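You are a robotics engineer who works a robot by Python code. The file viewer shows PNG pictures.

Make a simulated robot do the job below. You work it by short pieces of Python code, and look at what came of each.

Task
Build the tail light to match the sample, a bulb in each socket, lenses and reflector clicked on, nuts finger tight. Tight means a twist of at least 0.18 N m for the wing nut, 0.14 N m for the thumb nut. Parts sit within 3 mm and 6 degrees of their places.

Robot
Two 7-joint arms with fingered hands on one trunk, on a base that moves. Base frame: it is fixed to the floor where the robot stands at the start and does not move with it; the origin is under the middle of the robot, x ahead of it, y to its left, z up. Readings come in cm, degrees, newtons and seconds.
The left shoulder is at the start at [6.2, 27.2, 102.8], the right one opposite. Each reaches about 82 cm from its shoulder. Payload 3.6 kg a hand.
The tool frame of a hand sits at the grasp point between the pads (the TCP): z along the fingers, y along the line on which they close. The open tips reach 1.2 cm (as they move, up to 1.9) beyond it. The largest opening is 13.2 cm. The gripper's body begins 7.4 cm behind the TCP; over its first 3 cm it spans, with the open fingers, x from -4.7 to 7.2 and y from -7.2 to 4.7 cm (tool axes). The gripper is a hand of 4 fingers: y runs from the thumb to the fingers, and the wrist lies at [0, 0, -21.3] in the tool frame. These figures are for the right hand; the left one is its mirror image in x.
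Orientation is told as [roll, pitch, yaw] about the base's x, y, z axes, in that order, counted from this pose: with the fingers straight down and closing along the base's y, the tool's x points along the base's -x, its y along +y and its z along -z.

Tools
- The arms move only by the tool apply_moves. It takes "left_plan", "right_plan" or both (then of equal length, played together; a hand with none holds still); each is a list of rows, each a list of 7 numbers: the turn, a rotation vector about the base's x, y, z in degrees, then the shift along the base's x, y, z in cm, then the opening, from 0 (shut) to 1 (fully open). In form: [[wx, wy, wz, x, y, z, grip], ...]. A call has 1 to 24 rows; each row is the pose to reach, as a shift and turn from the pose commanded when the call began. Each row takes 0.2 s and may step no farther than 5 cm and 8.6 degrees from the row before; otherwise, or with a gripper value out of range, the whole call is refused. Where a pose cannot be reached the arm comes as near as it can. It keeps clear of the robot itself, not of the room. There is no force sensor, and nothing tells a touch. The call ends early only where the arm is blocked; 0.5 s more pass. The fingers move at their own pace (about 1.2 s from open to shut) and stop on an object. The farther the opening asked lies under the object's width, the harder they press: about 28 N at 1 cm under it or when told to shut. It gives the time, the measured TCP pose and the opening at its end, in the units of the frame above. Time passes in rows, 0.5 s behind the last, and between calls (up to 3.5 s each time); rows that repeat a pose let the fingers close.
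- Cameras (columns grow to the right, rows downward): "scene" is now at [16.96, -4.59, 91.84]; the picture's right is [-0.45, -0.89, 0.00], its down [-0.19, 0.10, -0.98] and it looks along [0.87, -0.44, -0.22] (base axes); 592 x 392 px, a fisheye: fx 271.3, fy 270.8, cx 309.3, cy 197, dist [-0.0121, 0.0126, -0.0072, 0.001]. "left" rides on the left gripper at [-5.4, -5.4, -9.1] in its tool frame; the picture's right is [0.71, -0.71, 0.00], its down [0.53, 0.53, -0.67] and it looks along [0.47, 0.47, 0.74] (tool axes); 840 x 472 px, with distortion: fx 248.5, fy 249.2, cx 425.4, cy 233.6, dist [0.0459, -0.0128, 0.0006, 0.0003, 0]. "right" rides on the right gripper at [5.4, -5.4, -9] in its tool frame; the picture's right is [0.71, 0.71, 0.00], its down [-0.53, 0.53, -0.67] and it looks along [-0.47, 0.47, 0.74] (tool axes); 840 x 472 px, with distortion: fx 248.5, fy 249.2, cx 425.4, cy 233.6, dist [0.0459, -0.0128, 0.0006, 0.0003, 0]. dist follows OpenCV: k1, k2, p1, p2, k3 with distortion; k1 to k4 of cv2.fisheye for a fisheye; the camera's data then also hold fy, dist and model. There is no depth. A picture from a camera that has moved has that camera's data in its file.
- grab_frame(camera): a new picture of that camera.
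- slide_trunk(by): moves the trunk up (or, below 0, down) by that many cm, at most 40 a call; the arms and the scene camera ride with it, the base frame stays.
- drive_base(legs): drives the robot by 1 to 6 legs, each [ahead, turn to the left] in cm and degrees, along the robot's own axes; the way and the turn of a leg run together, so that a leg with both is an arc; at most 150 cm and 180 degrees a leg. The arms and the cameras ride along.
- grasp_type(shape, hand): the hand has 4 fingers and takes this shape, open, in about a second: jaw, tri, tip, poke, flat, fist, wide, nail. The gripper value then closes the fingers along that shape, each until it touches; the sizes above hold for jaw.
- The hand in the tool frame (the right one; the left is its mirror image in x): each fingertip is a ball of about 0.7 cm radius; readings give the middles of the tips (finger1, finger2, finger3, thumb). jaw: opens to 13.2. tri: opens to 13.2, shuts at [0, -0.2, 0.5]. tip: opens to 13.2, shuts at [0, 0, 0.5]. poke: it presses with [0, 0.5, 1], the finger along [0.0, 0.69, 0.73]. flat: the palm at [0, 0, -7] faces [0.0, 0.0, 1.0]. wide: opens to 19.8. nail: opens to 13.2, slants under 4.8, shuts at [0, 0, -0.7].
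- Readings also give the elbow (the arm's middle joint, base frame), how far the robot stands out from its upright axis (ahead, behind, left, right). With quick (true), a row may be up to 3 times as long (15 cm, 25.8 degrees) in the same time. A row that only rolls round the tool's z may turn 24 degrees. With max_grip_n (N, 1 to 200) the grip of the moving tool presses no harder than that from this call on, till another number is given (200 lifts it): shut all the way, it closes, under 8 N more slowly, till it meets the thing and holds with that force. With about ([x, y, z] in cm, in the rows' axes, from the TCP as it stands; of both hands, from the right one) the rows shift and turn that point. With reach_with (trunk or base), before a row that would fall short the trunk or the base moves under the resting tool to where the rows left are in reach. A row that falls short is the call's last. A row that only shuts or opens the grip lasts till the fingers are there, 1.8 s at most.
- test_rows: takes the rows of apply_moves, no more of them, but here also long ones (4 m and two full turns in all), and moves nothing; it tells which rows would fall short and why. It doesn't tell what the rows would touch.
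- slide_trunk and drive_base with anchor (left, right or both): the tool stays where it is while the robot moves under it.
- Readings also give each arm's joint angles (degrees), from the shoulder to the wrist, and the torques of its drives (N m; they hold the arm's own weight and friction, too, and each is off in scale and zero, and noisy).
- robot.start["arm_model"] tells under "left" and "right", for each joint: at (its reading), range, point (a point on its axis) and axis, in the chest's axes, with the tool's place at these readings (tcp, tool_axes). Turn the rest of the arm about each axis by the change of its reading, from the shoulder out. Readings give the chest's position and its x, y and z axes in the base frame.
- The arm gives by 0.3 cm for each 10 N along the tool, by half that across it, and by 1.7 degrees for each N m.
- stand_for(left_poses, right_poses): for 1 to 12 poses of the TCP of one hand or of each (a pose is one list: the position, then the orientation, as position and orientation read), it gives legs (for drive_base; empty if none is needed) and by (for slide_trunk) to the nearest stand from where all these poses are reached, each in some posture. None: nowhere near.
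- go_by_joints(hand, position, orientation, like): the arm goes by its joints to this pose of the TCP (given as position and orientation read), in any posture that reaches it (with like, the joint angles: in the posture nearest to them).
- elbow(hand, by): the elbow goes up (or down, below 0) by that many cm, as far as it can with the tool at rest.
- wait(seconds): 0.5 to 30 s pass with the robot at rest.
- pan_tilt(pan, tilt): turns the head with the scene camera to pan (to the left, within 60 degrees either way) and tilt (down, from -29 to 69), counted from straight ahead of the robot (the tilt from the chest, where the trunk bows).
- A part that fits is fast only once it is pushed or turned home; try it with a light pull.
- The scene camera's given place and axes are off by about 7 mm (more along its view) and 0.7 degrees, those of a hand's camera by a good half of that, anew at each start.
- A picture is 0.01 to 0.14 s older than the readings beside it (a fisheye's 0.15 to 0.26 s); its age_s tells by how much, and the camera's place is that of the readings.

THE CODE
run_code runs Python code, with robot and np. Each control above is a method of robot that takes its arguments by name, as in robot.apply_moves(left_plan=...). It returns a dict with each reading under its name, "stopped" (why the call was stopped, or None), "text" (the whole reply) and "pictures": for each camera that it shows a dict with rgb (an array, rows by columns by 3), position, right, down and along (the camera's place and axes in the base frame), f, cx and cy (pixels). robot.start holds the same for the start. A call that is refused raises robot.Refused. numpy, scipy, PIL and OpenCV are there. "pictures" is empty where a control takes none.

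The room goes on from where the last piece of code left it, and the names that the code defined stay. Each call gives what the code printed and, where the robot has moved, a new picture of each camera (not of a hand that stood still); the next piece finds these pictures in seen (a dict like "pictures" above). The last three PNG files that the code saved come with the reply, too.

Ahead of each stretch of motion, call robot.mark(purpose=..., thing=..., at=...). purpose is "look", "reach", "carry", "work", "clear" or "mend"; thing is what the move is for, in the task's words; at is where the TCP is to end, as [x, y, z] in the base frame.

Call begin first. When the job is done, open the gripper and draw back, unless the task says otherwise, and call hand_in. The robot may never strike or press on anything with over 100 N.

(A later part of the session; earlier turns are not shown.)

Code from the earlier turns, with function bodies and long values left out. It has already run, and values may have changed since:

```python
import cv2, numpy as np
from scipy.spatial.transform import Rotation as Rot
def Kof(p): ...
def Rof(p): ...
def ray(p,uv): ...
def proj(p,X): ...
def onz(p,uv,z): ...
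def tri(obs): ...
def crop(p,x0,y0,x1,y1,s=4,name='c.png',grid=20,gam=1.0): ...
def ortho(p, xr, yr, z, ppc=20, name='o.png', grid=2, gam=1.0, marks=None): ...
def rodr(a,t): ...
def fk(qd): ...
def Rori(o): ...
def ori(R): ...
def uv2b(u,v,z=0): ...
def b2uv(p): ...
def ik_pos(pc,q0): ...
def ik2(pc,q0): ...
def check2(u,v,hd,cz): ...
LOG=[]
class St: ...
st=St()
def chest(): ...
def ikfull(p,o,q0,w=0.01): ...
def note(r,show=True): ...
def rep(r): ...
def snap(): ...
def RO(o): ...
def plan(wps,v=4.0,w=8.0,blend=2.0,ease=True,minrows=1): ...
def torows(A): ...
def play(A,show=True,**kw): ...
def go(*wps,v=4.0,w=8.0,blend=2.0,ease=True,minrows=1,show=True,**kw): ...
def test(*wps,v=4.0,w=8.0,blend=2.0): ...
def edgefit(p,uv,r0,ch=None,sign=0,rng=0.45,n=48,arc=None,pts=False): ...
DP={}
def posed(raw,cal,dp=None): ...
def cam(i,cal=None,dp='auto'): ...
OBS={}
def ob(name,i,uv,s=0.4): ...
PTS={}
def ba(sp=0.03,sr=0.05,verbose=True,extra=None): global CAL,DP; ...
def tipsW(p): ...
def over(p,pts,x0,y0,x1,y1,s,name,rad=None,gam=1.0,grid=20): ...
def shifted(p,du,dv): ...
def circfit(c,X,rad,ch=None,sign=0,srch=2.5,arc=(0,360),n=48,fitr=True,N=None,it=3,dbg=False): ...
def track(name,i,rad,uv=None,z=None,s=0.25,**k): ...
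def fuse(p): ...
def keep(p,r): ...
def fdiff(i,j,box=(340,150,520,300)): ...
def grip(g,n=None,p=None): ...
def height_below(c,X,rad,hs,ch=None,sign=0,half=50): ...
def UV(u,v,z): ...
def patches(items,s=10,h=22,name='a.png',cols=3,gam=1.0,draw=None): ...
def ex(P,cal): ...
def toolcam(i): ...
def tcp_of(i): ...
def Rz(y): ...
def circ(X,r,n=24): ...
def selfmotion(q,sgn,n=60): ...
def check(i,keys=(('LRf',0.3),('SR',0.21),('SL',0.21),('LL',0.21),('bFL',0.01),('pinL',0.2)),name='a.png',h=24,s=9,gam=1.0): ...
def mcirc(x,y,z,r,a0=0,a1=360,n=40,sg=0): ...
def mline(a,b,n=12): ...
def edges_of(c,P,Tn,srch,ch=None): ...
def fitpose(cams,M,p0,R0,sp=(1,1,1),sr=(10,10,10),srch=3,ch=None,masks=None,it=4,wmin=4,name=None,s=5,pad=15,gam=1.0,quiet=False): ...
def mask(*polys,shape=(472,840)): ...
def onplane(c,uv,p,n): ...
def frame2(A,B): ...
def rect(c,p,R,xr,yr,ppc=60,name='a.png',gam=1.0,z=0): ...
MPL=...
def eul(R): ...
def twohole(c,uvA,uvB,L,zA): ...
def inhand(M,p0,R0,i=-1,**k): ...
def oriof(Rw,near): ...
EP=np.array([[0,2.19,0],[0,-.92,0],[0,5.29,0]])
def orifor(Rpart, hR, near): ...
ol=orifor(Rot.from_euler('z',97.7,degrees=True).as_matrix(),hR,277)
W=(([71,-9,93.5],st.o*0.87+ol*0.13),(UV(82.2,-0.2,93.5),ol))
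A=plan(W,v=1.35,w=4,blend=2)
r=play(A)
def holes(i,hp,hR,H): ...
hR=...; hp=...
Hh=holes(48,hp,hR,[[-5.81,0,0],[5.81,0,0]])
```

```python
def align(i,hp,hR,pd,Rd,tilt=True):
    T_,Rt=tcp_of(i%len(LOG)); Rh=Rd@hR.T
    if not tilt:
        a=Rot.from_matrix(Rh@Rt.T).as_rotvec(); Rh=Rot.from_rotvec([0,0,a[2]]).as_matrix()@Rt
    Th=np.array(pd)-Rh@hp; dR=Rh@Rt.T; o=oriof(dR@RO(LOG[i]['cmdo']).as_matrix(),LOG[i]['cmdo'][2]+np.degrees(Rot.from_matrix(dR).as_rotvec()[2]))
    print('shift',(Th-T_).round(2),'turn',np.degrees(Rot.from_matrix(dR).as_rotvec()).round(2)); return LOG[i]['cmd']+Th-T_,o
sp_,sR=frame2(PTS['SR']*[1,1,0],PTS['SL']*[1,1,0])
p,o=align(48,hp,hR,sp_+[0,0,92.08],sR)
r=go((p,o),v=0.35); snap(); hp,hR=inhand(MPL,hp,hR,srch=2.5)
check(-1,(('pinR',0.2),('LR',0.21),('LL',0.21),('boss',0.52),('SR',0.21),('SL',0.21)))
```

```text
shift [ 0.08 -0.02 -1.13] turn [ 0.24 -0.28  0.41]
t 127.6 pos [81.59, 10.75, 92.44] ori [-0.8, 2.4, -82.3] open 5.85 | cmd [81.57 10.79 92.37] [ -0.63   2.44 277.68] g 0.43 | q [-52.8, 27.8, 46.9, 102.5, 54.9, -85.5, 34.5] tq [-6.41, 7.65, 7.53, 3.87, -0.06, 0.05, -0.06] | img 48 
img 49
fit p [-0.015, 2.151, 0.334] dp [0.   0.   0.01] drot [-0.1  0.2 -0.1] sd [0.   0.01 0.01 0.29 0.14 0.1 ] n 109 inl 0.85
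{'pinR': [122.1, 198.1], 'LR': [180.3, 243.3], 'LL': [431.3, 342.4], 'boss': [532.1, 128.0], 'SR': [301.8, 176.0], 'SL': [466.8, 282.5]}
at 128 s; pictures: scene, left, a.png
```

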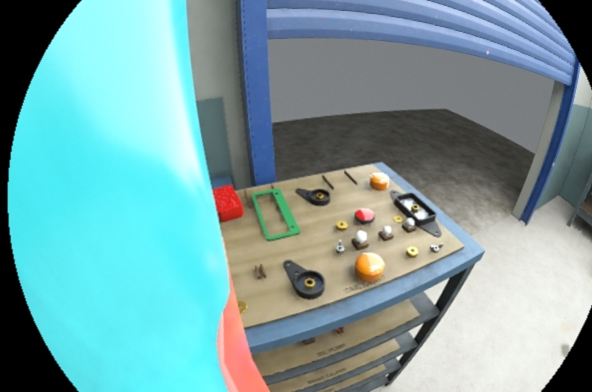

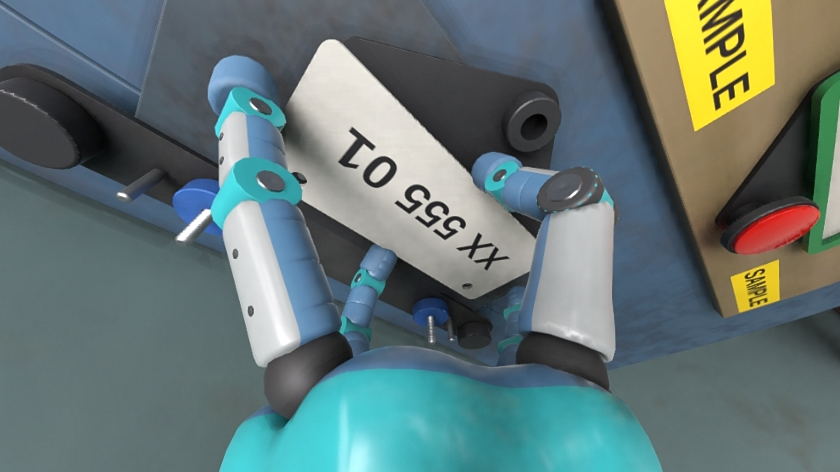

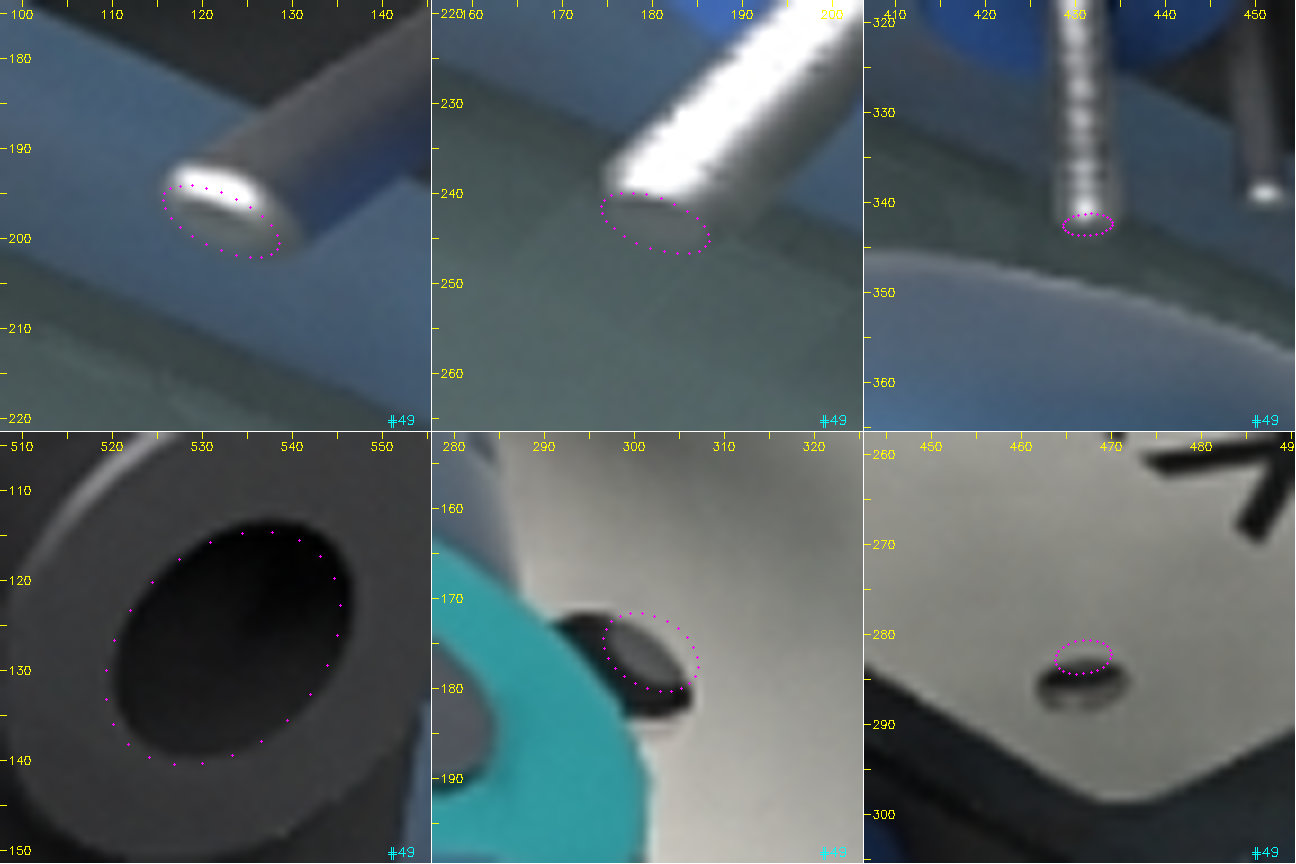

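```python
track('boss',49,0.52,s=0.3,srch=3); track('padR',49,1.55,s=0.5,srch=4,arc=(100,330))
for k,uv in(('pinR',(122.6,197.2)),('LR',(180.6,243)),('LL',(431.3,342.3)),('SR',(302.4,175.3))): ob(k,49,uv,0.5)
ba(0.06,0.09,verbose=['SR','SL','padR'],extra=ex); print(DP[49])
Hh=holes(49,hp,hR,[[-5.81,0,0],[5.81,0,0]]); print([b2uv(x).round(2).tolist() for x in Hh],b2uv(PTS['SR']),b2uv(PTS['SL']), eul(tcp_of(49)[1]@hR))
sp_,sR=frame2(PTS['SR']*[1,1,0],PTS['SL']*[1,1,0]); p,o=align(49,hp,hR,sp_+[0,0,91.6],sR,tilt=False)
```

```text
boss 49 [533.35 127.09] [75.5   9.98 91.21] r 0.530 e 0.04
padR 49 [ 24.93 131.36] [90.95 -1.95 91.45] r 1.544 e 0.20
CAL [-0.22 -0.01 -0.53 -0.25 -0.13  0.04] sd [0.04 0.05 0.05 0.08 0.07 0.06] cost 48.5
SR        [84.43  5.37 91.76] uv [84.39 -6.  ] sd [0.04 0.03 0.07] [(9, 0.2), (10, 0.5), (11, 0.3), (12, 0.3), (13, 0.5), (14, 0.1), (16, 0.4), (40, 0.1), (49, 0.1)]
SL        [82.87 16.84 91.76] uv [84.38  5.58] sd [0.03 0.05 0.07] [(9, 0.1), (10, 0.4), (11, 0.1), (12, 0.4), (13, 0.4), (14, 0.0), (23, 0.1), (24, 0.2), (40, 0.2)]
padR      [91.09 -1.97 91.41] uv [ 90.01 -14.16] sd [0.06 0.04 0.08] [(9, 0.1), (10, 0.2), (11, 0.3), (48, 0.5), (49, 0.5)]
[ 0.04  0.    0.    0.02  0.03 -0.03]
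[[84.47, -6.06, 92.02], [84.44, 5.56, 92.03]] [84.39 -6.   91.76] [84.38  5.58 91.76] [ 0.1 -0.  97.8]
shift [-0.08  0.04 -0.42] turn [-0.   -0.   -0.07]
at 128 s; pictures: none, as the robot has not moved
```

```python
r=go((np.r_[p[:2]+[0.01,0],st.p[2]-0.03],o),(np.r_[p[:2]+[0.01,0],st.p[2]-0.5],o),v=0.15,blend=0.02); print(r['left_fingertips']); snap(); hp2,hR2=inhand(MPL,hp,hR,srch=4); print(hp2+EP@hR2.T, eul(Rz(0)@hR2))
patches([(-1,(300,178)),(-1,(466,286))],name='a.png',cols=2)
```

```text
t 128.9 pos [81.6, 10.81, 91.88] ori [-0.8, 2.4, -82.3] open 5.85 | cmd [81.5  10.83 91.87] [ -0.63   2.44 277.62] g 0.43 | q [-52.7, 27.6, 46.5, 102.1, 54.5, -85.0, 34.3] tq [-6.37, 7.68, 7.36, 3.66, -0.07, 0.08, -0.07] | img 49 
[[-8.31, 0.07, -0.04], [0.02, 3.47, 0.5], [8.34, 0.02, -0.02], [-0.06, -3.57, 0.58]]
img 50
fit p [-0.01, 2.146, 0.325] dp [ 0.01 -0.   -0.01] drot [ 0.2 -0.3  0. ] sd [0.   0.01 0.01 0.29 0.14 0.1 ] n 108 inl 0.88
[[-0.01 -0.04  0.35]
 [-0.01  3.07  0.32]
 [-0.02 -3.14  0.38]] [  -0.6    2.6 -179.9]
at 129 s; pictures: scene, left, a.png
```

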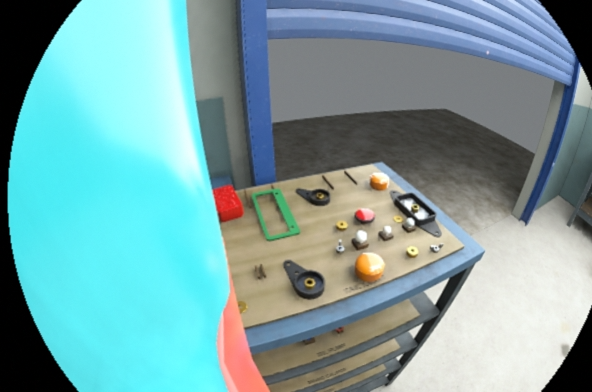

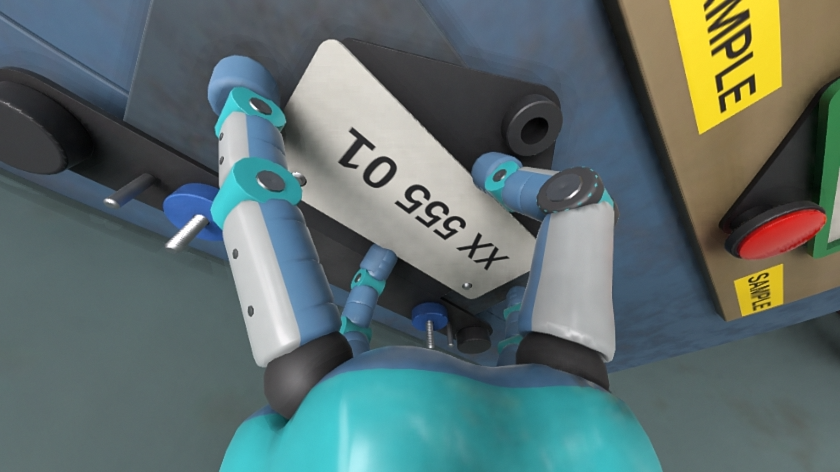

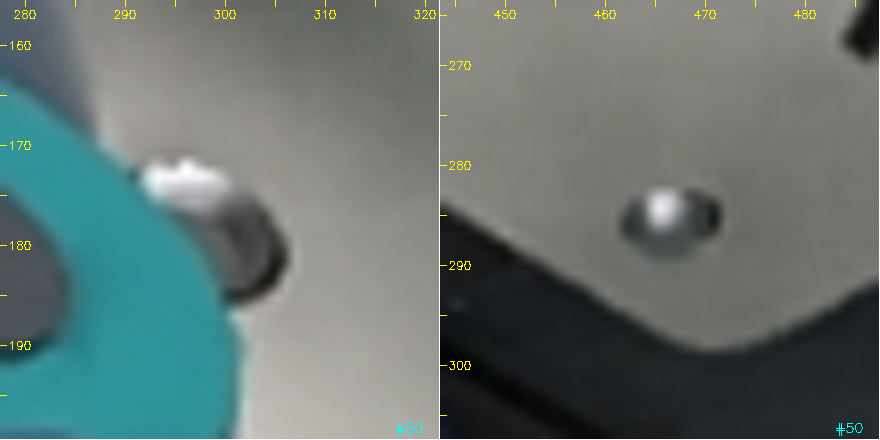

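```python
r=go((st.p+[0,0,-0.33],),v=0.2,show=False)
robot.mark(purpose='clear',thing='number plate',at=(st.p+[0,0,4]).round(1).tolist())
r=grip(0.525,200); snap()
r=go((st.p+[0,0,4.5],[0,0,277.7]),v=1.5); snap()
crop(LOG[-1],260,20,600,300,4,'a.png')
```

```text
t 130.9 pos [81.62, 10.85, 91.64] ori [-0.8, 2.4, -82.3] open 6.84 | cmd [81.5  10.83 91.54] [ -0.63   2.44 277.62] g 0.525 | q [-52.4, 27.5, 46.2, 101.6, 54.3, -84.6, 34.1] tq [-6.13, 8.11, 7.04, 3.54, -0.09, 0.12, -0.07] | img 50 
[[-9.47, 0.01, -0.77], [-0.01, 4.12, 0.46], [9.16, 0.03, -0.53], [0.05, -4.1, 0.53]]
img 51
t 132.1 pos [81.62, 10.64, 96.08] ori [0.2, 0.2, -82.3] open 6.84 | cmd [81.5  10.83 96.04] [  0.    0.  277.7] g 0.525 | q [-53.4, 25.5, 54.0, 107.5, 57.1, -90.8, 32.8] tq [-7.1, 8.38, 7.33, 3.51, 0.05, 0.0, 0.0] | img 51 
img 52
at 132 s; pictures: scene, left, a.png
```

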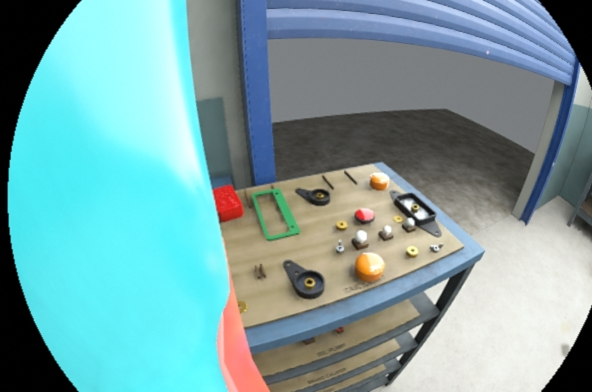

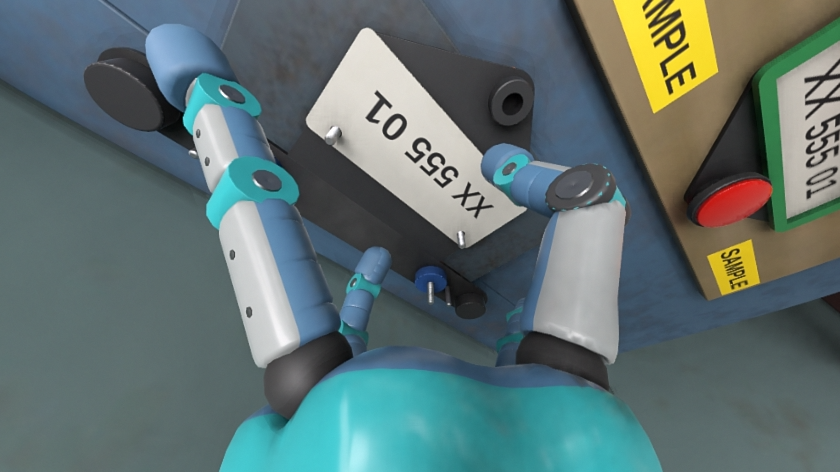

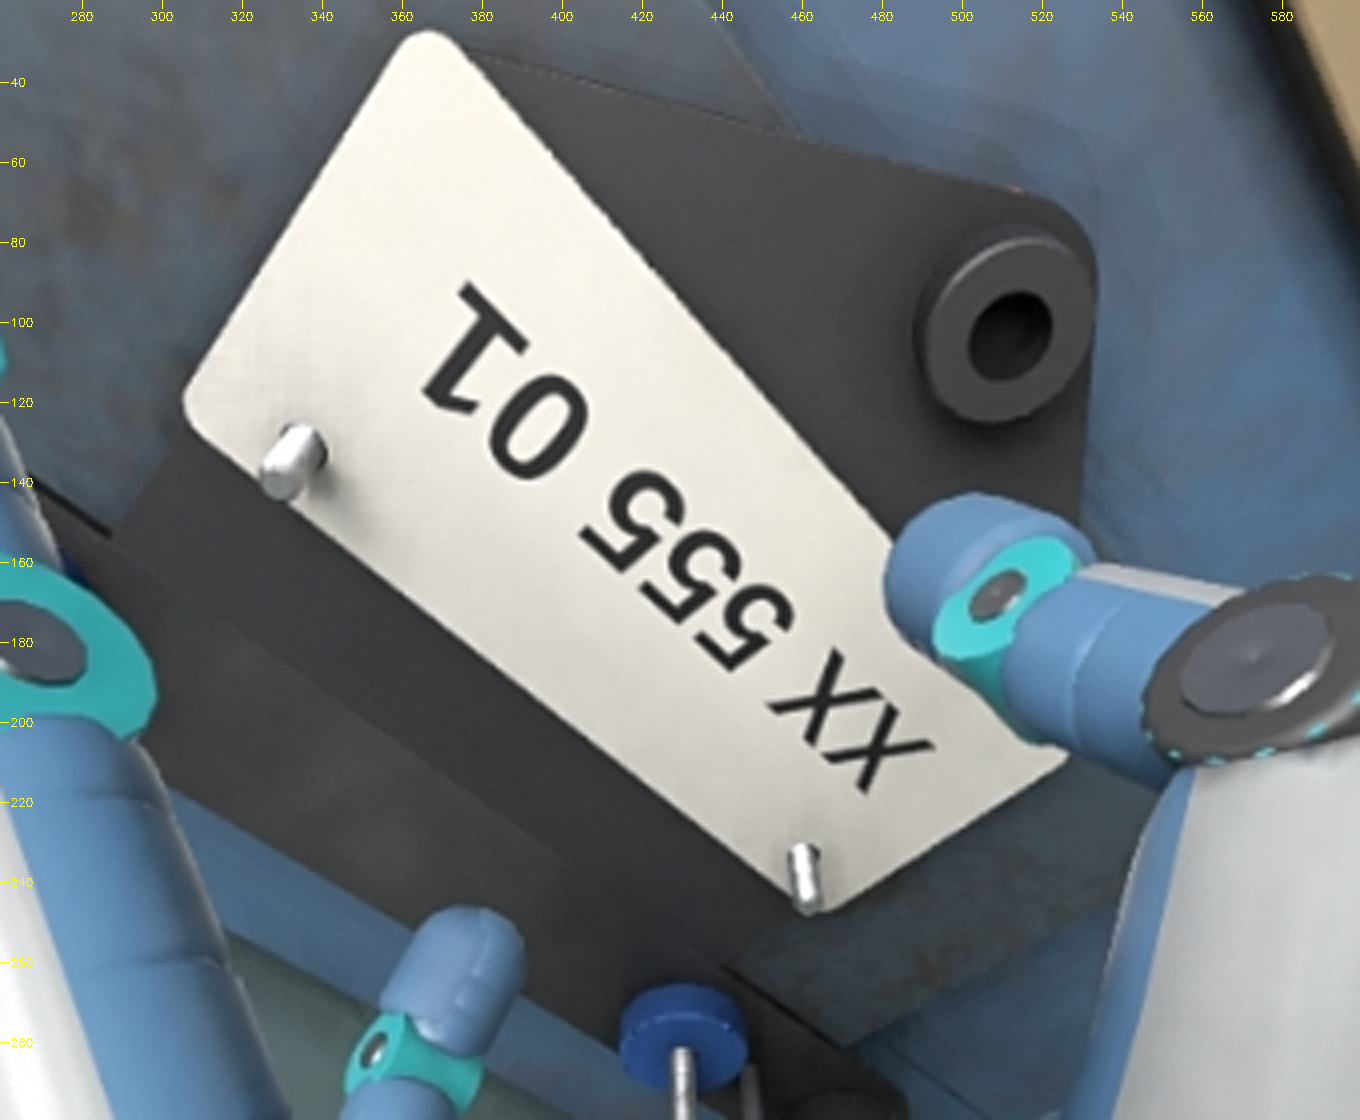

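```python
track('boss',52,0.52,s=0.3,srch=3); ob('SR',52,(329.2,140.5),0.6); ob('SL',52,(462,246),0.6); ob('LL',52,(430.5,301),1.0); OBS['LL'].pop(52)
p_,R_=fitpose(cam(52),MPL,sp_+[0,0,90.45],sR,sp=(.5,.5,.5),sr=(5,5,5),srch=4); print(eul(R_))
HX=5.81
MFR=np.r_[mcirc(-HX,0,0,0.335,n=20),mcirc(HX,0,0,0.335,n=20),mline([-7,-1.22,0],[7,-1.22,0],30),mline([-7,5.63,0],[7,5.63,0],30),mline([7.75,-.6,0],[7.75,5,0],12),mline([-7.75,-.6,0],[-7.75,5,0],12),
  mline([-6.6,.7,0],[6.6,.7,0],30),mline([-6.6,4.92,0],[6.6,4.92,0],30),mline([6.82,.9,0],[6.82,4.7,0],12),mline([-6.82,.9,0],[-6.82,4.7,0],12)]
frp,frR=frame2(PTS['frN'],PTS['frF']); hR0=Rz(0).T@Rot.from_euler('z',180,degrees=True).as_matrix()
og=orifor(frR,hR0,187); gp=frp+frR@[0,2.2,0]; print(gp,og)
robot.mark(purpose='reach',thing='frame',at=[gp[0],gp[1],90.1])
W=(([79,-5,97],250,0.6),([77.9,-23,95.5],og,0.62),([gp[0]-0.2,gp[1],92.6],og,0.62)); test(*W,v=3.5,blend=2)
r=go(*W,v=3.5,blend=2); print(r['left_fingertips']); snap()
T_,Rt=tcp_of(len(LOG)-1); hp,hR=inhand(MFR,Rt.T@(frp-T_),Rt.T@frR,name='a.png',s=3,srch=3); EP=np.array([[0,2.2,0],[0,-1.22,0],[0,5.63,0]]); print(hp+EP@hR.T, eul(Rz(0)@hR))
```

```text
boss 52 [512.02 104.02] [75.53  9.9  91.21] r 0.529 e 0.02
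fit p [83.593, 11.055, 90.376] dp [-0.06 -0.05 -0.07] drot [-0.3 -0.4  0.2] sd [0.01 0.01 0.02 0.27 0.35 0.1 ] n 122 inl 0.85
[-0.4  0.3 98. ]
[ 77.85 -25.06  89.75] [  0.     3.95 187.29]
15 every row is in reach
left fingertips at the last pose, as now bent (base frame): [[68.3, -26.2, 92.7], [78.2, -29.1, 92.1], [86.6, -23.9, 93.8], [77.2, -20.9, 92.1]]
t 135.7 pos [77.8, -24.97, 92.53] ori [-0.2, 4.1, -172.9] open 8.09 | cmd [ 77.65 -25.06  92.6 ] [  0.     3.95 187.29] g 0.62 | q [-13.0, 50.7, 0.6, 111.9, 45.6, -92.4, 3.2] tq [1.87, 9.54, 7.28, 4.78, 0.01, 0.09, -0.01] | img 52 
[[-9.35, -0.09, -0.77], [-0.06, 4.71, 0.47], [9.16, 0.03, -0.53], [0.07, -4.7, 0.51]]
img 53
fit p [-0.031, 2.272, 2.873] dp [ 0.   -0.    0.06] drot [-0.1  0.2  0.1] sd [0.   0.01 0.01 0.19 0.12 0.06] n 208 inl 0.98
[[-0.04  0.07  2.88]
 [-0.03  3.49  2.87]
 [-0.04 -3.36  2.9 ]] [  -0.3   -0.1 -179.9]
at 136 s; pictures: scene, left, a.png
```

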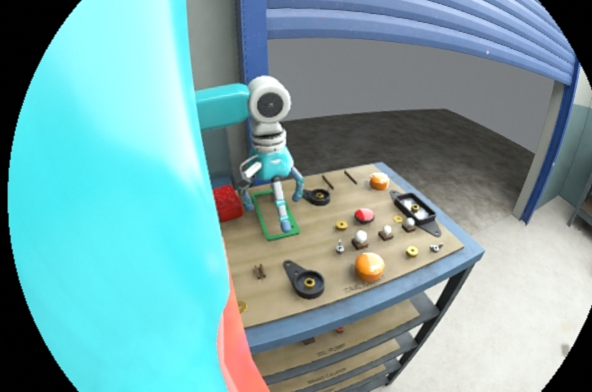

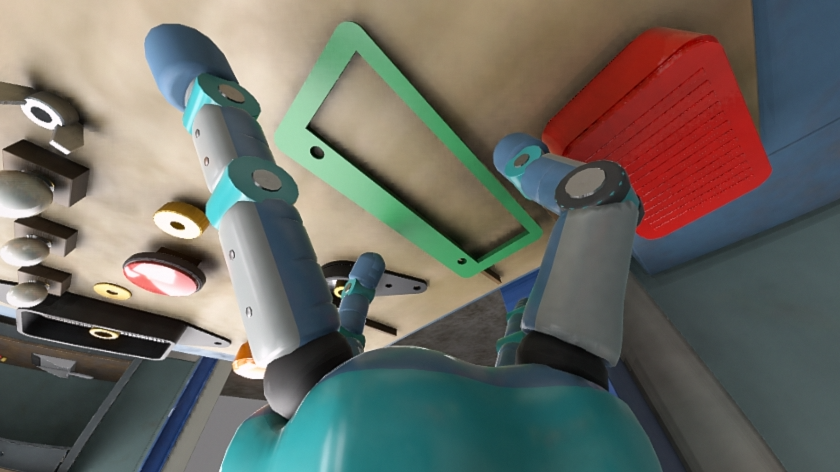

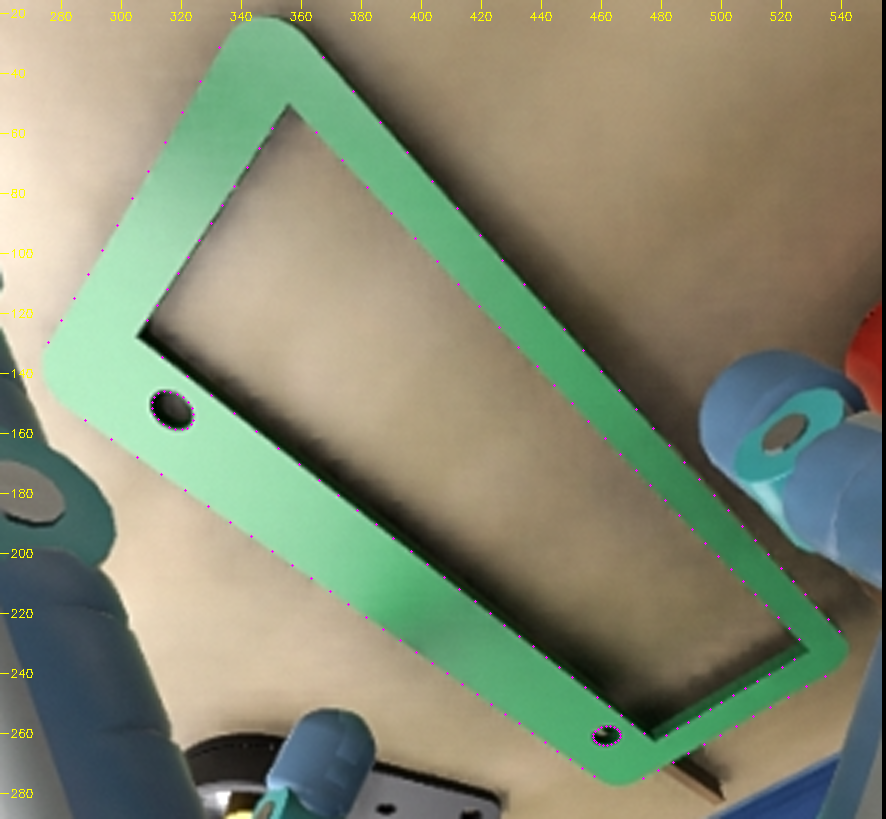

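```python
d=Rt@(hp+hR@[0,2.2,0]-[0,0,0.3]); print(d)
r=go((st.p+d,None,0.6),v=0.7); snap(); hp,hR=inhand(MFR,hp-(hp+hR@[0,2.2,0]-[0,0,0.3]),hR,srch=4); print(hp+EP@hR.T)
grip(0.475,6); snap(); hp,hR=inhand(MFR,hp,hR,srch=4); print(hp+EP@hR.T, eul(Rz(0)@hR))
```

```text
[ 0.15 -0.04 -2.58]
t 137.1 pos [77.88, -25.19, 89.96] ori [-0.1, 4.2, -172.8] open 7.91 | cmd [ 77.81 -25.11  90.02] [  0.     3.95 187.29] g 0.6 | q [-12.5, 49.1, -1.7, 108.0, 43.5, -88.9, 1.8] tq [1.53, 9.59, 6.56, 4.58, -0.02, -0.02, -0.02] | img 53 
img 54
fit p [-0.029, 2.071, 0.389] dp [-0.03 -0.13  0.1 ] drot [ 0.1 -0.   0.1] sd [0.   0.   0.01 0.16 0.09 0.05] n 198 inl 0.95
[[-0.03 -0.13  0.4 ]
 [-0.03  3.29  0.38]
 [-0.03 -3.56  0.41]]
t 138.4 pos [77.86, -25.1, 90.07] ori [-0.1, 4.1, -172.8] open 6.32 | cmd [ 77.81 -25.11  90.02] [  0.     3.95 187.29] g 0.475 | q [-12.6, 49.1, -1.7, 108.2, 43.4, -88.8, 1.9] tq [1.66, 9.65, 5.89, 3.9, 0.0, -0.24, -0.04] | img 54 
[[-8.62, -0.04, -0.15], [-0.02, 3.96, 0.46], [8.88, -0.03, -0.29], [-0.05, -3.68, 0.46]]
img 55
fit p [-0.002, 2.328, 0.377] dp [ 0.03  0.26 -0.01] drot [-0.1 -0.   0.2] sd [0.   0.01 0.01 0.17 0.1  0.06] n 188 inl 0.88
[[ 0.    0.13  0.39]
 [-0.    3.55  0.37]
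 [ 0.01 -3.3   0.41]] [ -0.3  -0.  179.9]
at 138 s; pictures: scene, left
```

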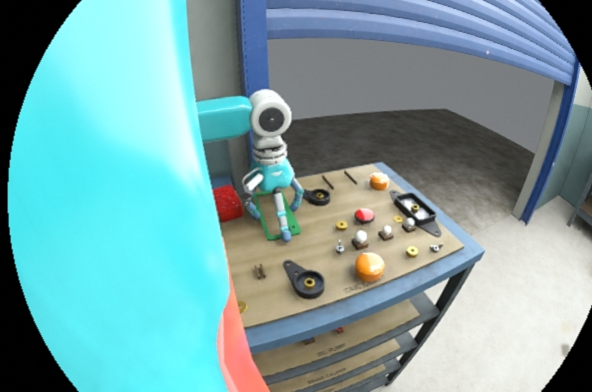

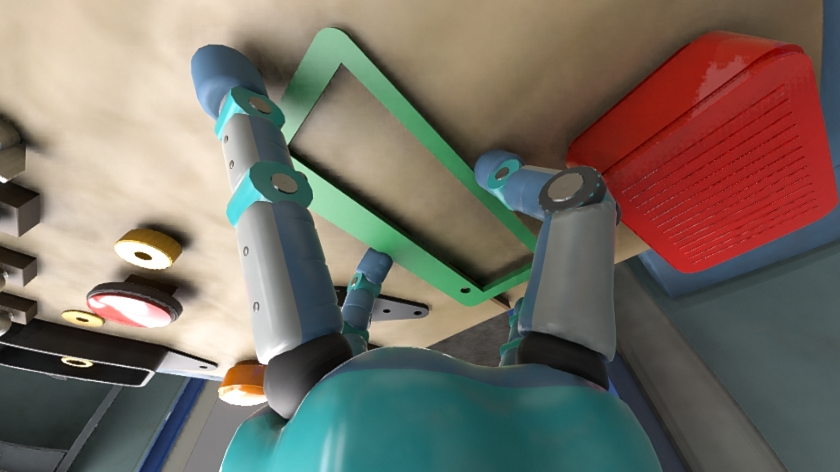

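```python
robot.mark(purpose='carry',thing='frame',at=UV(82.2,-0.2,93.4).round(1).tolist())
ol=orifor(Rot.from_euler('z',7.3,degrees=True).as_matrix(),hR,187)
A=[np.r_[st.p,st.o,st.g]]*2+plan(((st.p+[0,0,0.8],),(st.p+[0,0,2.0],ol)),v=0.5,w=2,blend=0.3)
r=play(A,max_grip_n=4); print(r['left_fingertips']); snap(); hp,hR=inhand(MFR,hp,hR,srch=4); print(hp+EP@hR.T, eul(Rz(0)@hR))
```

```text
t 140.3 pos [77.79, -25.21, 92.07] ori [-0.3, 0.1, -172.8] open 6.43 | cmd [ 77.81 -25.11  92.02] [ -0.3   -0.05 187.44] g 0.475 | q [-12.5, 49.7, 2.3, 108.6, 49.2, -92.1, -0.2] tq [2.04, 10.47, 6.83, 4.65, -0.03, 0.07, -0.01] | img 55 
[[-8.62, -0.04, -0.15], [-0.02, 3.96, 0.46], [8.35, -0.05, -0.07], [0.05, -3.82, 0.48]]
img 56
fit p [0.025, 2.307, 0.376] dp [ 0.03 -0.02 -0.  ] drot [ 0.1 -0.   0. ] sd [0.   0.01 0.01 0.18 0.11 0.06] n 180 inl 0.86
[[ 0.03  0.11  0.39]
 [ 0.02  3.53  0.37]
 [ 0.04 -3.32  0.4 ]] [ -0.2  -0.  179.9]
at 140 s; pictures: scene, left
```

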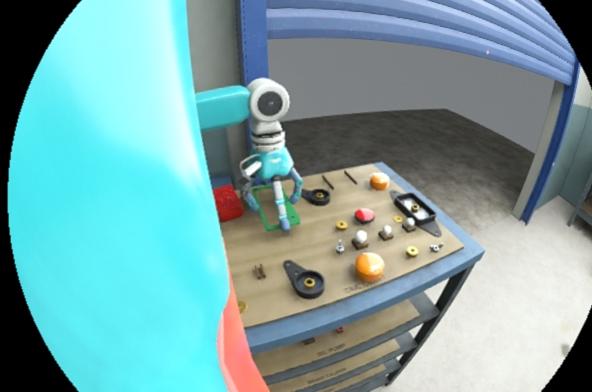

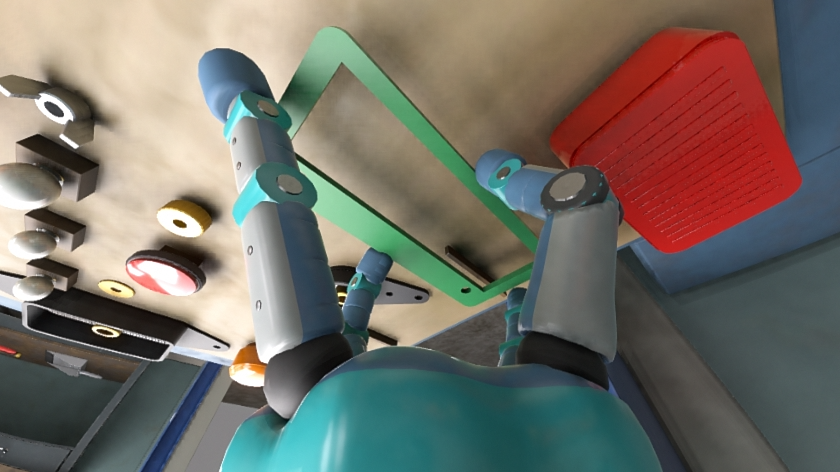

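```python
ol=orifor(sR,hR,277); t=sp_+[0,0,93.1]-Rori(ol)@hp; print(ol,t)
W=(([77.6,-23,94.3],st.o*0.95+ol*0.05),([79,-4,94.3],st.o*0.4+ol*0.6),(t,ol)); test(*W,v=1.7,w=4.5,blend=2)
A=plan(W,v=1.7,w=4.5,blend=2); print(len(A))
r=play(A); print(r['left_fingertips']); snap(); hp,hR=inhand(MFR,hp,hR,srch=4); print(hp+EP@hR.T, eul(Rz(0)@hR))
check(-1,(('pinR',0.2),('LR',0.21),('LL',0.21),('boss',0.52),('SR',0.21),('SL',0.21)))
```

```text
[ -0.24  -0.04 277.91] [81.37 10.76 93.49]
23 every row is in reach
left fingertips at the last pose, as now bent (base frame): [[82.6, 2.3, 93.6], [85.2, 11.3, 93.0], [80.2, 19.1, 93.5], [77.6, 10.3, 93.0]]
23
t 145.3 pos [81.33, 10.76, 93.55] ori [-0.1, -0.2, -82.0] open 6.42 | cmd [81.37 10.76 93.49] [ -0.24  -0.04 277.91] g 0.475 | q [-54.0, 25.9, 49.7, 104.6, 57.0, -85.5, 33.1] tq [-7.32, 7.29, 7.96, 4.2, 0.1, 0.0, -0.09] | img 56 
[[-8.65, -0.01, -0.24], [-0.02, 3.96, 0.46], [8.35, -0.05, -0.07], [0.05, -3.82, 0.48]]
img 57
fit p [0.013, 2.263, 0.315] dp [-0.01 -0.04 -0.06] drot [ 0.3 -0.7  0.5] sd [0.   0.01 0.01 0.18 0.11 0.07] n 189 inl 0.80
[[ 0.04  0.06  0.31]
 [-0.    3.48  0.32]
 [ 0.07 -3.37  0.31]] [  0.1   0.7 179.4]
{'pinR': [153.0, 178.9], 'LR': [201.0, 221.6], 'LL': [427.9, 332.5], 'boss': [521.4, 124.3], 'SR': [310.8, 163.8], 'SL': [462.6, 273.8]}
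at 145 s; pictures: scene, left, a.png
```

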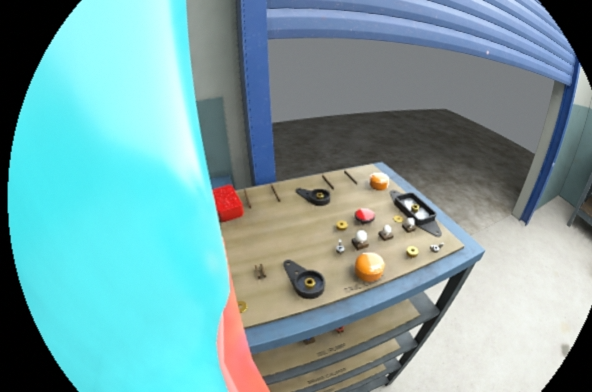

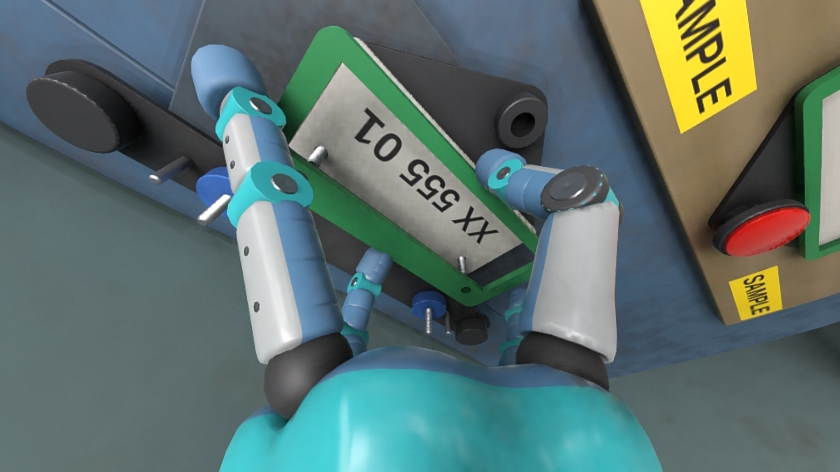

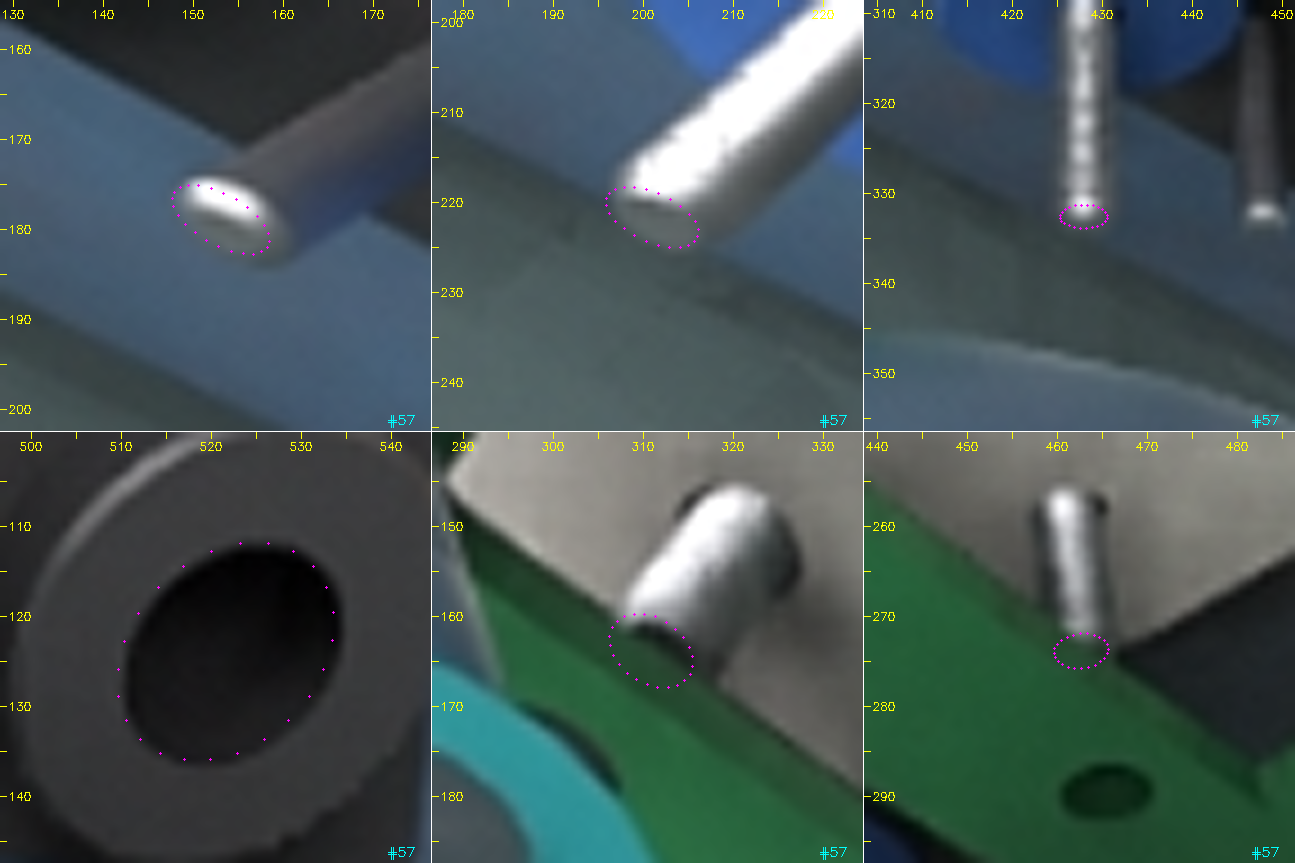

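```python
def mfr(th): return np.r_[mcirc(HX,0,0,0.335,n=20),mline([-7,-1.22,0],[7,-1.22,0],40),mline([-7,5.63,-th],[7,5.63,-th],40),mline([7.75,-.6,0],[7.75,5,0],16),mline([-7.75,-.6,0],[-7.75,5,0],16),
  mline([-6.6,.7,-th],[6.2,.7,-th],40),mline([-6.6,4.92,0],[6.2,4.92,0],40),mline([6.82,1.1,-th],[6.82,4.7,-th],12),mline([-6.82,1.1,-th],[-6.82,4.7,-th],12)]
G=[-.5,1,-.5]
fm=mask([(185,40),(275,50),(295,150),(318,190),(355,340),(200,340)],[(472,145),(625,145),(625,340),(520,340),(533,225),(475,190)],(375,268,21),(513,300,16))
for i in (54,56,57):
    print(i, circfit(toolcam(i),hp+hR@[HX,0,0],0.335,sign=1)[:2])
for th in (0.3,0.4,0.45):
    for i in (53,56,57):
        p0=hp+([0,0,2.5] if i==53 else 0); a,b=inhand(mfr(th),p0,hR,i=i,srch=3,ch=G,wmin=2,masks=None if i==53 else fm,quiet=False); print(th,i,(a+np.array([[-HX,0,0],[HX,0,0]])@b.T).round(2).tolist(),eul(Rz(0)@b))
```

```text
54 (array([5.8 , 2.08, 0.38]), np.float64(0.3278976514792231))
56 (array([5.86, 2.36, 0.38]), np.float64(0.32146046503478704))
57 (array([5.82, 2.33, 0.38]), np.float64(0.3387802692129598))
fit p [-0.037, 2.318, 2.92] dp [-0.05  0.05  0.11] drot [-0.9  1.1 -0.8] sd [0.01 0.01 0.01 0.22 0.16 0.06] n 235 inl 0.82
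0.3 53 [[-5.85, 2.34, 2.97], [5.77, 2.3, 2.87]] [  -0.9   -0.5 -179.8]
fit p [-0.018, 2.367, 0.47] dp [-0.03  0.1   0.16] drot [-1.4  1.6 -0.8] sd [0.01 0.01 0.01 0.21 0.16 0.07] n 183 inl 0.92
0.3 56 [[-5.83, 2.39, 0.56], [5.79, 2.35, 0.38]] [  -1.3   -0.9 -179.8]
fit p [-0.036, 2.347, 0.469] dp [-0.05  0.08  0.15] drot [-1.3  1.4 -0.7] sd [0.01 0.01 0.01 0.21 0.15 0.07] n 181 inl 0.98
0.3 57 [[-5.85, 2.35, 0.54], [5.77, 2.34, 0.39]] [  -1.2   -0.7 -179.9]
fit p [-0.035, 2.322, 2.924] dp [-0.05  0.06  0.11] drot [-0.7  1.3 -0.9] sd [0.01 0.01 0.01 0.22 0.16 0.07] n 236 inl 0.79
0.4 53 [[-5.85, 2.35, 2.98], [5.77, 2.3, 2.86]] [  -0.6   -0.6 -179.7]
fit p [-0.009, 2.337, 0.404] dp [-0.02  0.07  0.09] drot [-0.7  1.1 -0.8] sd [0.01 0.01 0.01 0.23 0.16 0.08] n 179 inl 0.84
0.4 56 [[-5.82, 2.35, 0.45], [5.8, 2.32, 0.36]] [  -0.6   -0.5 -179.9]
fit p [-0.034, 2.325, 0.395] dp [-0.05  0.06  0.08] drot [-0.8  1.1 -0.7] sd [0.01 0.01 0.01 0.21 0.14 0.06] n 181 inl 0.97
0.4 57 [[-5.84, 2.33, 0.44], [5.78, 2.32, 0.35]] [  -0.8   -0.4 -180. ]
fit p [-0.036, 2.326, 2.929] dp [-0.05  0.06  0.11] drot [-0.7  1.4 -1. ] sd [0.01 0.01 0.01 0.23 0.16 0.07] n 236 inl 0.74
0.45 53 [[-5.85, 2.36, 3.0], [5.77, 2.29, 2.86]] [  -0.7   -0.7 -179.7]
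fit p [-0.009, 2.323, 0.377] dp [-0.02  0.06  0.06] drot [-0.5  0.9 -0.7] sd [0.01 0.01 0.02 0.25 0.17 0.08] n 179 inl 0.77
0.45 56 [[-5.82, 2.33, 0.4], [5.8, 2.31, 0.35]] [  -0.4   -0.3 -179.9]
fit p [-0.035, 2.323, 0.373] dp [-0.05  0.06  0.06] drot [-0.8  1.  -0.7] sd [0.01 0.01 0.01 0.23 0.15 0.07] n 180 inl 0.95
0.45 57 [[-5.84, 2.33, 0.41], [5.78, 2.32, 0.33]] [  -0.8   -0.4 -180. ]
at 145 s; pictures: none, as the robot has not moved
```

```python
hp=np.array([-0.015,2.33,0.385]); hR=Rz(0).T@Rot.from_euler('xyz',[-0.5,-0.3,180],degrees=True).as_matrix()
track('boss',57,0.52,s=0.3,srch=3); track('padR',57,1.55,s=0.5,srch=4)
for k,uv in(('pinR',(154,178.7)),('LR',(202,221.7)),('LL',(428.1,332.7)),('SR',(311.9,164)),('SL',(463,274))): ob(k,57,uv,0.5 if k[0]!='S' else 0.8)
ba(0.06,0.09,verbose=['SR','SL'],extra=ex); print(DP[57])
sp_,sR=frame2(PTS['SR']*[1,1,0],PTS['SL']*[1,1,0])
p,o=align(57,hp,hR,sp_+[0,0,92.32],sR,tilt=False)
r=go((p,o),v=0.3); snap()
check(-1,(('pinR',0.2),('LR',0.21),('LL',0.21),('boss',0.52),('SR',0.21),('SL',0.21)))
```

```text
boss 57 [522.28 124.77] [75.53 10.02 91.21] r 0.529 e 0.07
padR 57 [ 73.41 118.35] [91.07 -1.93 91.41] r 1.575 e 0.23
CAL [-0.23 -0.01 -0.53 -0.25 -0.13  0.05] sd [0.04 0.05 0.05 0.08 0.07 0.06] cost 49.9
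SR        [84.43  5.36 91.75] uv [84.39 -6.  ] sd [0.03 0.03 0.07] [(9, 0.2), (10, 0.5), (11, 0.3), (12, 0.3), (13, 0.5), (14, 0.1), (16, 0.4), (40, 0.1), (49, 0.1), (52, 0.1), (57, 0.2)]
SL        [82.87 16.84 91.76] uv [84.38  5.58] sd [0.03 0.05 0.07] [(9, 0.0), (10, 0.4), (11, 0.1), (12, 0.4), (13, 0.4), (14, 0.0), (23, 0.1), (24, 0.2), (40, 0.2), (52, 0.2), (57, 0.0)]
[ 0.01 -0.04 -0.    0.02  0.02 -0.03]
shift [-0.01  0.08 -0.81] turn [-0.    0.   -0.23]
t 146.3 pos [81.35, 10.93, 92.68] ori [-0.1, -0.1, -82.1] open 6.42 | cmd [81.36 10.83 92.68] [ -0.24  -0.04 277.68] g 0.475 | q [-53.5, 25.6, 49.0, 103.6, 56.3, -84.6, 32.5] tq [-6.56, 7.42, 7.28, 3.67, -0.03, 0.13, -0.06] | img 57 
img 58
{'pinR': [135.0, 186.7], 'LR': [186.4, 231.4], 'LL': [427.3, 341.9], 'boss': [525.6, 128.2], 'SR': [302.3, 170.2], 'SL': [463.1, 282.1]}
at 146 s; pictures: scene, left, a.png
```

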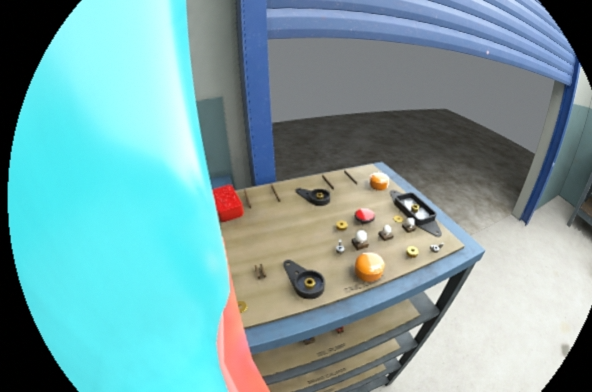

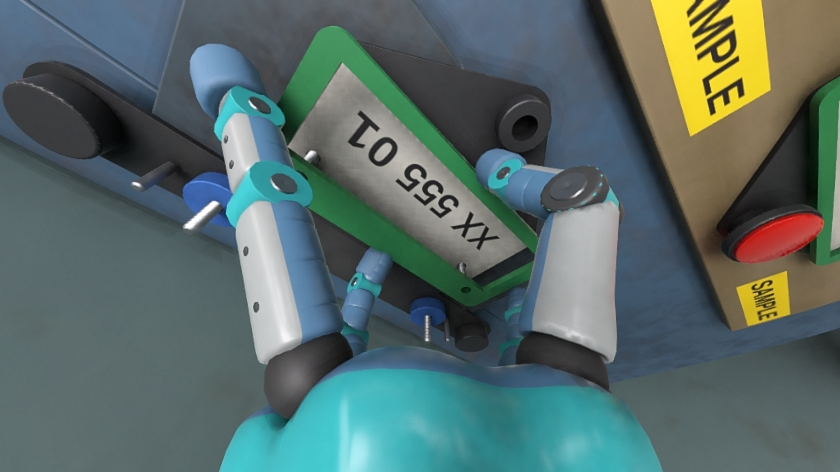

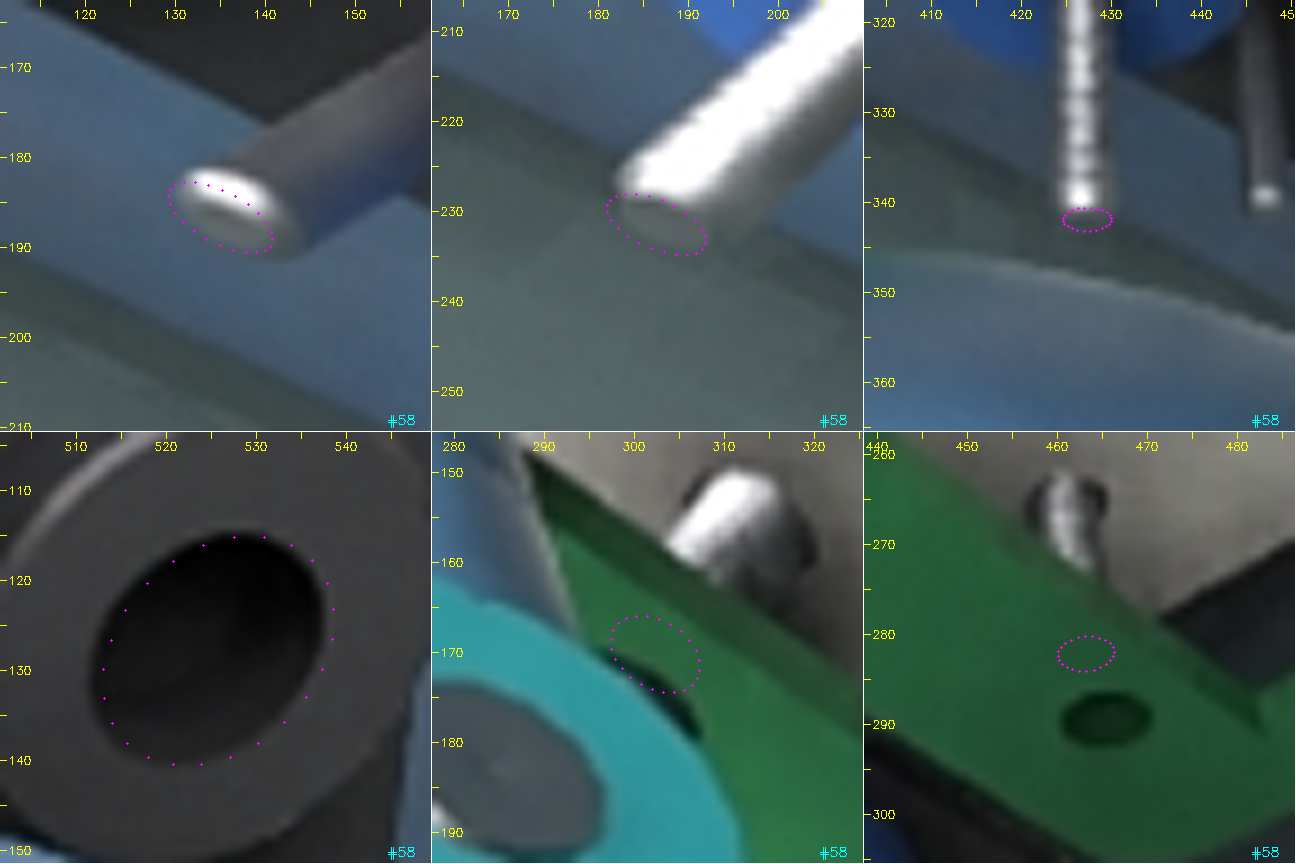

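```python
track('boss',58,0.52,s=0.3,srch=3); track('padR',58,1.55,s=0.5,srch=4)
for k,uv in(('pinR',(135.8,186)),('LR',(186.9,231.2)),('LL',(426.8,341.5))): ob(k,58,uv,0.5)
ba(0.06,0.09,verbose=['SR'],extra=ex); print(DP[58])
sp_,sR=frame2(PTS['SR']*[1,1,0],PTS['SL']*[1,1,0])
p,o=align(58,hp,hR,sp_+[0,0,91.7],sR,tilt=False)
r=go((np.r_[p[:2],st.p[2]-0.03],o),(np.r_[p[:2],st.p[2]-0.7],o),v=0.15,blend=0.02); snap(); a,b=inhand(mfr(.4),hp,hR,srch=4,ch=G,wmin=2,masks=fm); print(eul(Rz(0)@b))
patches([(-1,(300,178)),(-1,(466,286))],name='a.png',cols=2)
```

```text
boss 58 [524.27 128.16] [75.59  9.93 91.21] r 0.528 e 0.07
padR 58 [ 51.1  123.39] [91.02 -1.91 91.41] r 1.561 e 0.24
CAL [-0.22 -0.01 -0.53 -0.26 -0.12  0.05] sd [0.04 0.05 0.05 0.08 0.07 0.06] cost 51.8
SR        [84.43  5.36 91.75] uv [84.39 -6.  ] sd [0.03 0.03 0.07] [(9, 0.2), (10, 0.5), (11, 0.3), (12, 0.3), (13, 0.5), (14, 0.1), (16, 0.5), (40, 0.1), (49, 0.1), (52, 0.1), (57, 0.2)]
[-0.04  0.01  0.06  0.04  0.01  0.01]
shift [ 0.05 -0.08 -0.67] turn [ 0.    0.   -0.08]
t 148.1 pos [81.48, 10.73, 92.13] ori [0.0, -0.2, -82.1] open 6.42 | cmd [81.41 10.76 91.98] [ -0.24  -0.04 277.6 ] g 0.475 | q [-52.8, 25.6, 48.3, 102.6, 55.7, -83.9, 32.2] tq [-6.4, 7.58, 7.24, 3.73, 0.01, 0.14, -0.06] | img 58 
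img 59
fit p [-0.033, 2.318, 0.375] dp [-0.02 -0.01 -0.01] drot [-0.1  0.9 -0. ] sd [0.01 0.01 0.01 0.2  0.14 0.06] n 181 inl 0.96
[  -0.6   -1.2 -180. ]
at 148 s; pictures: scene, left, a.png
```

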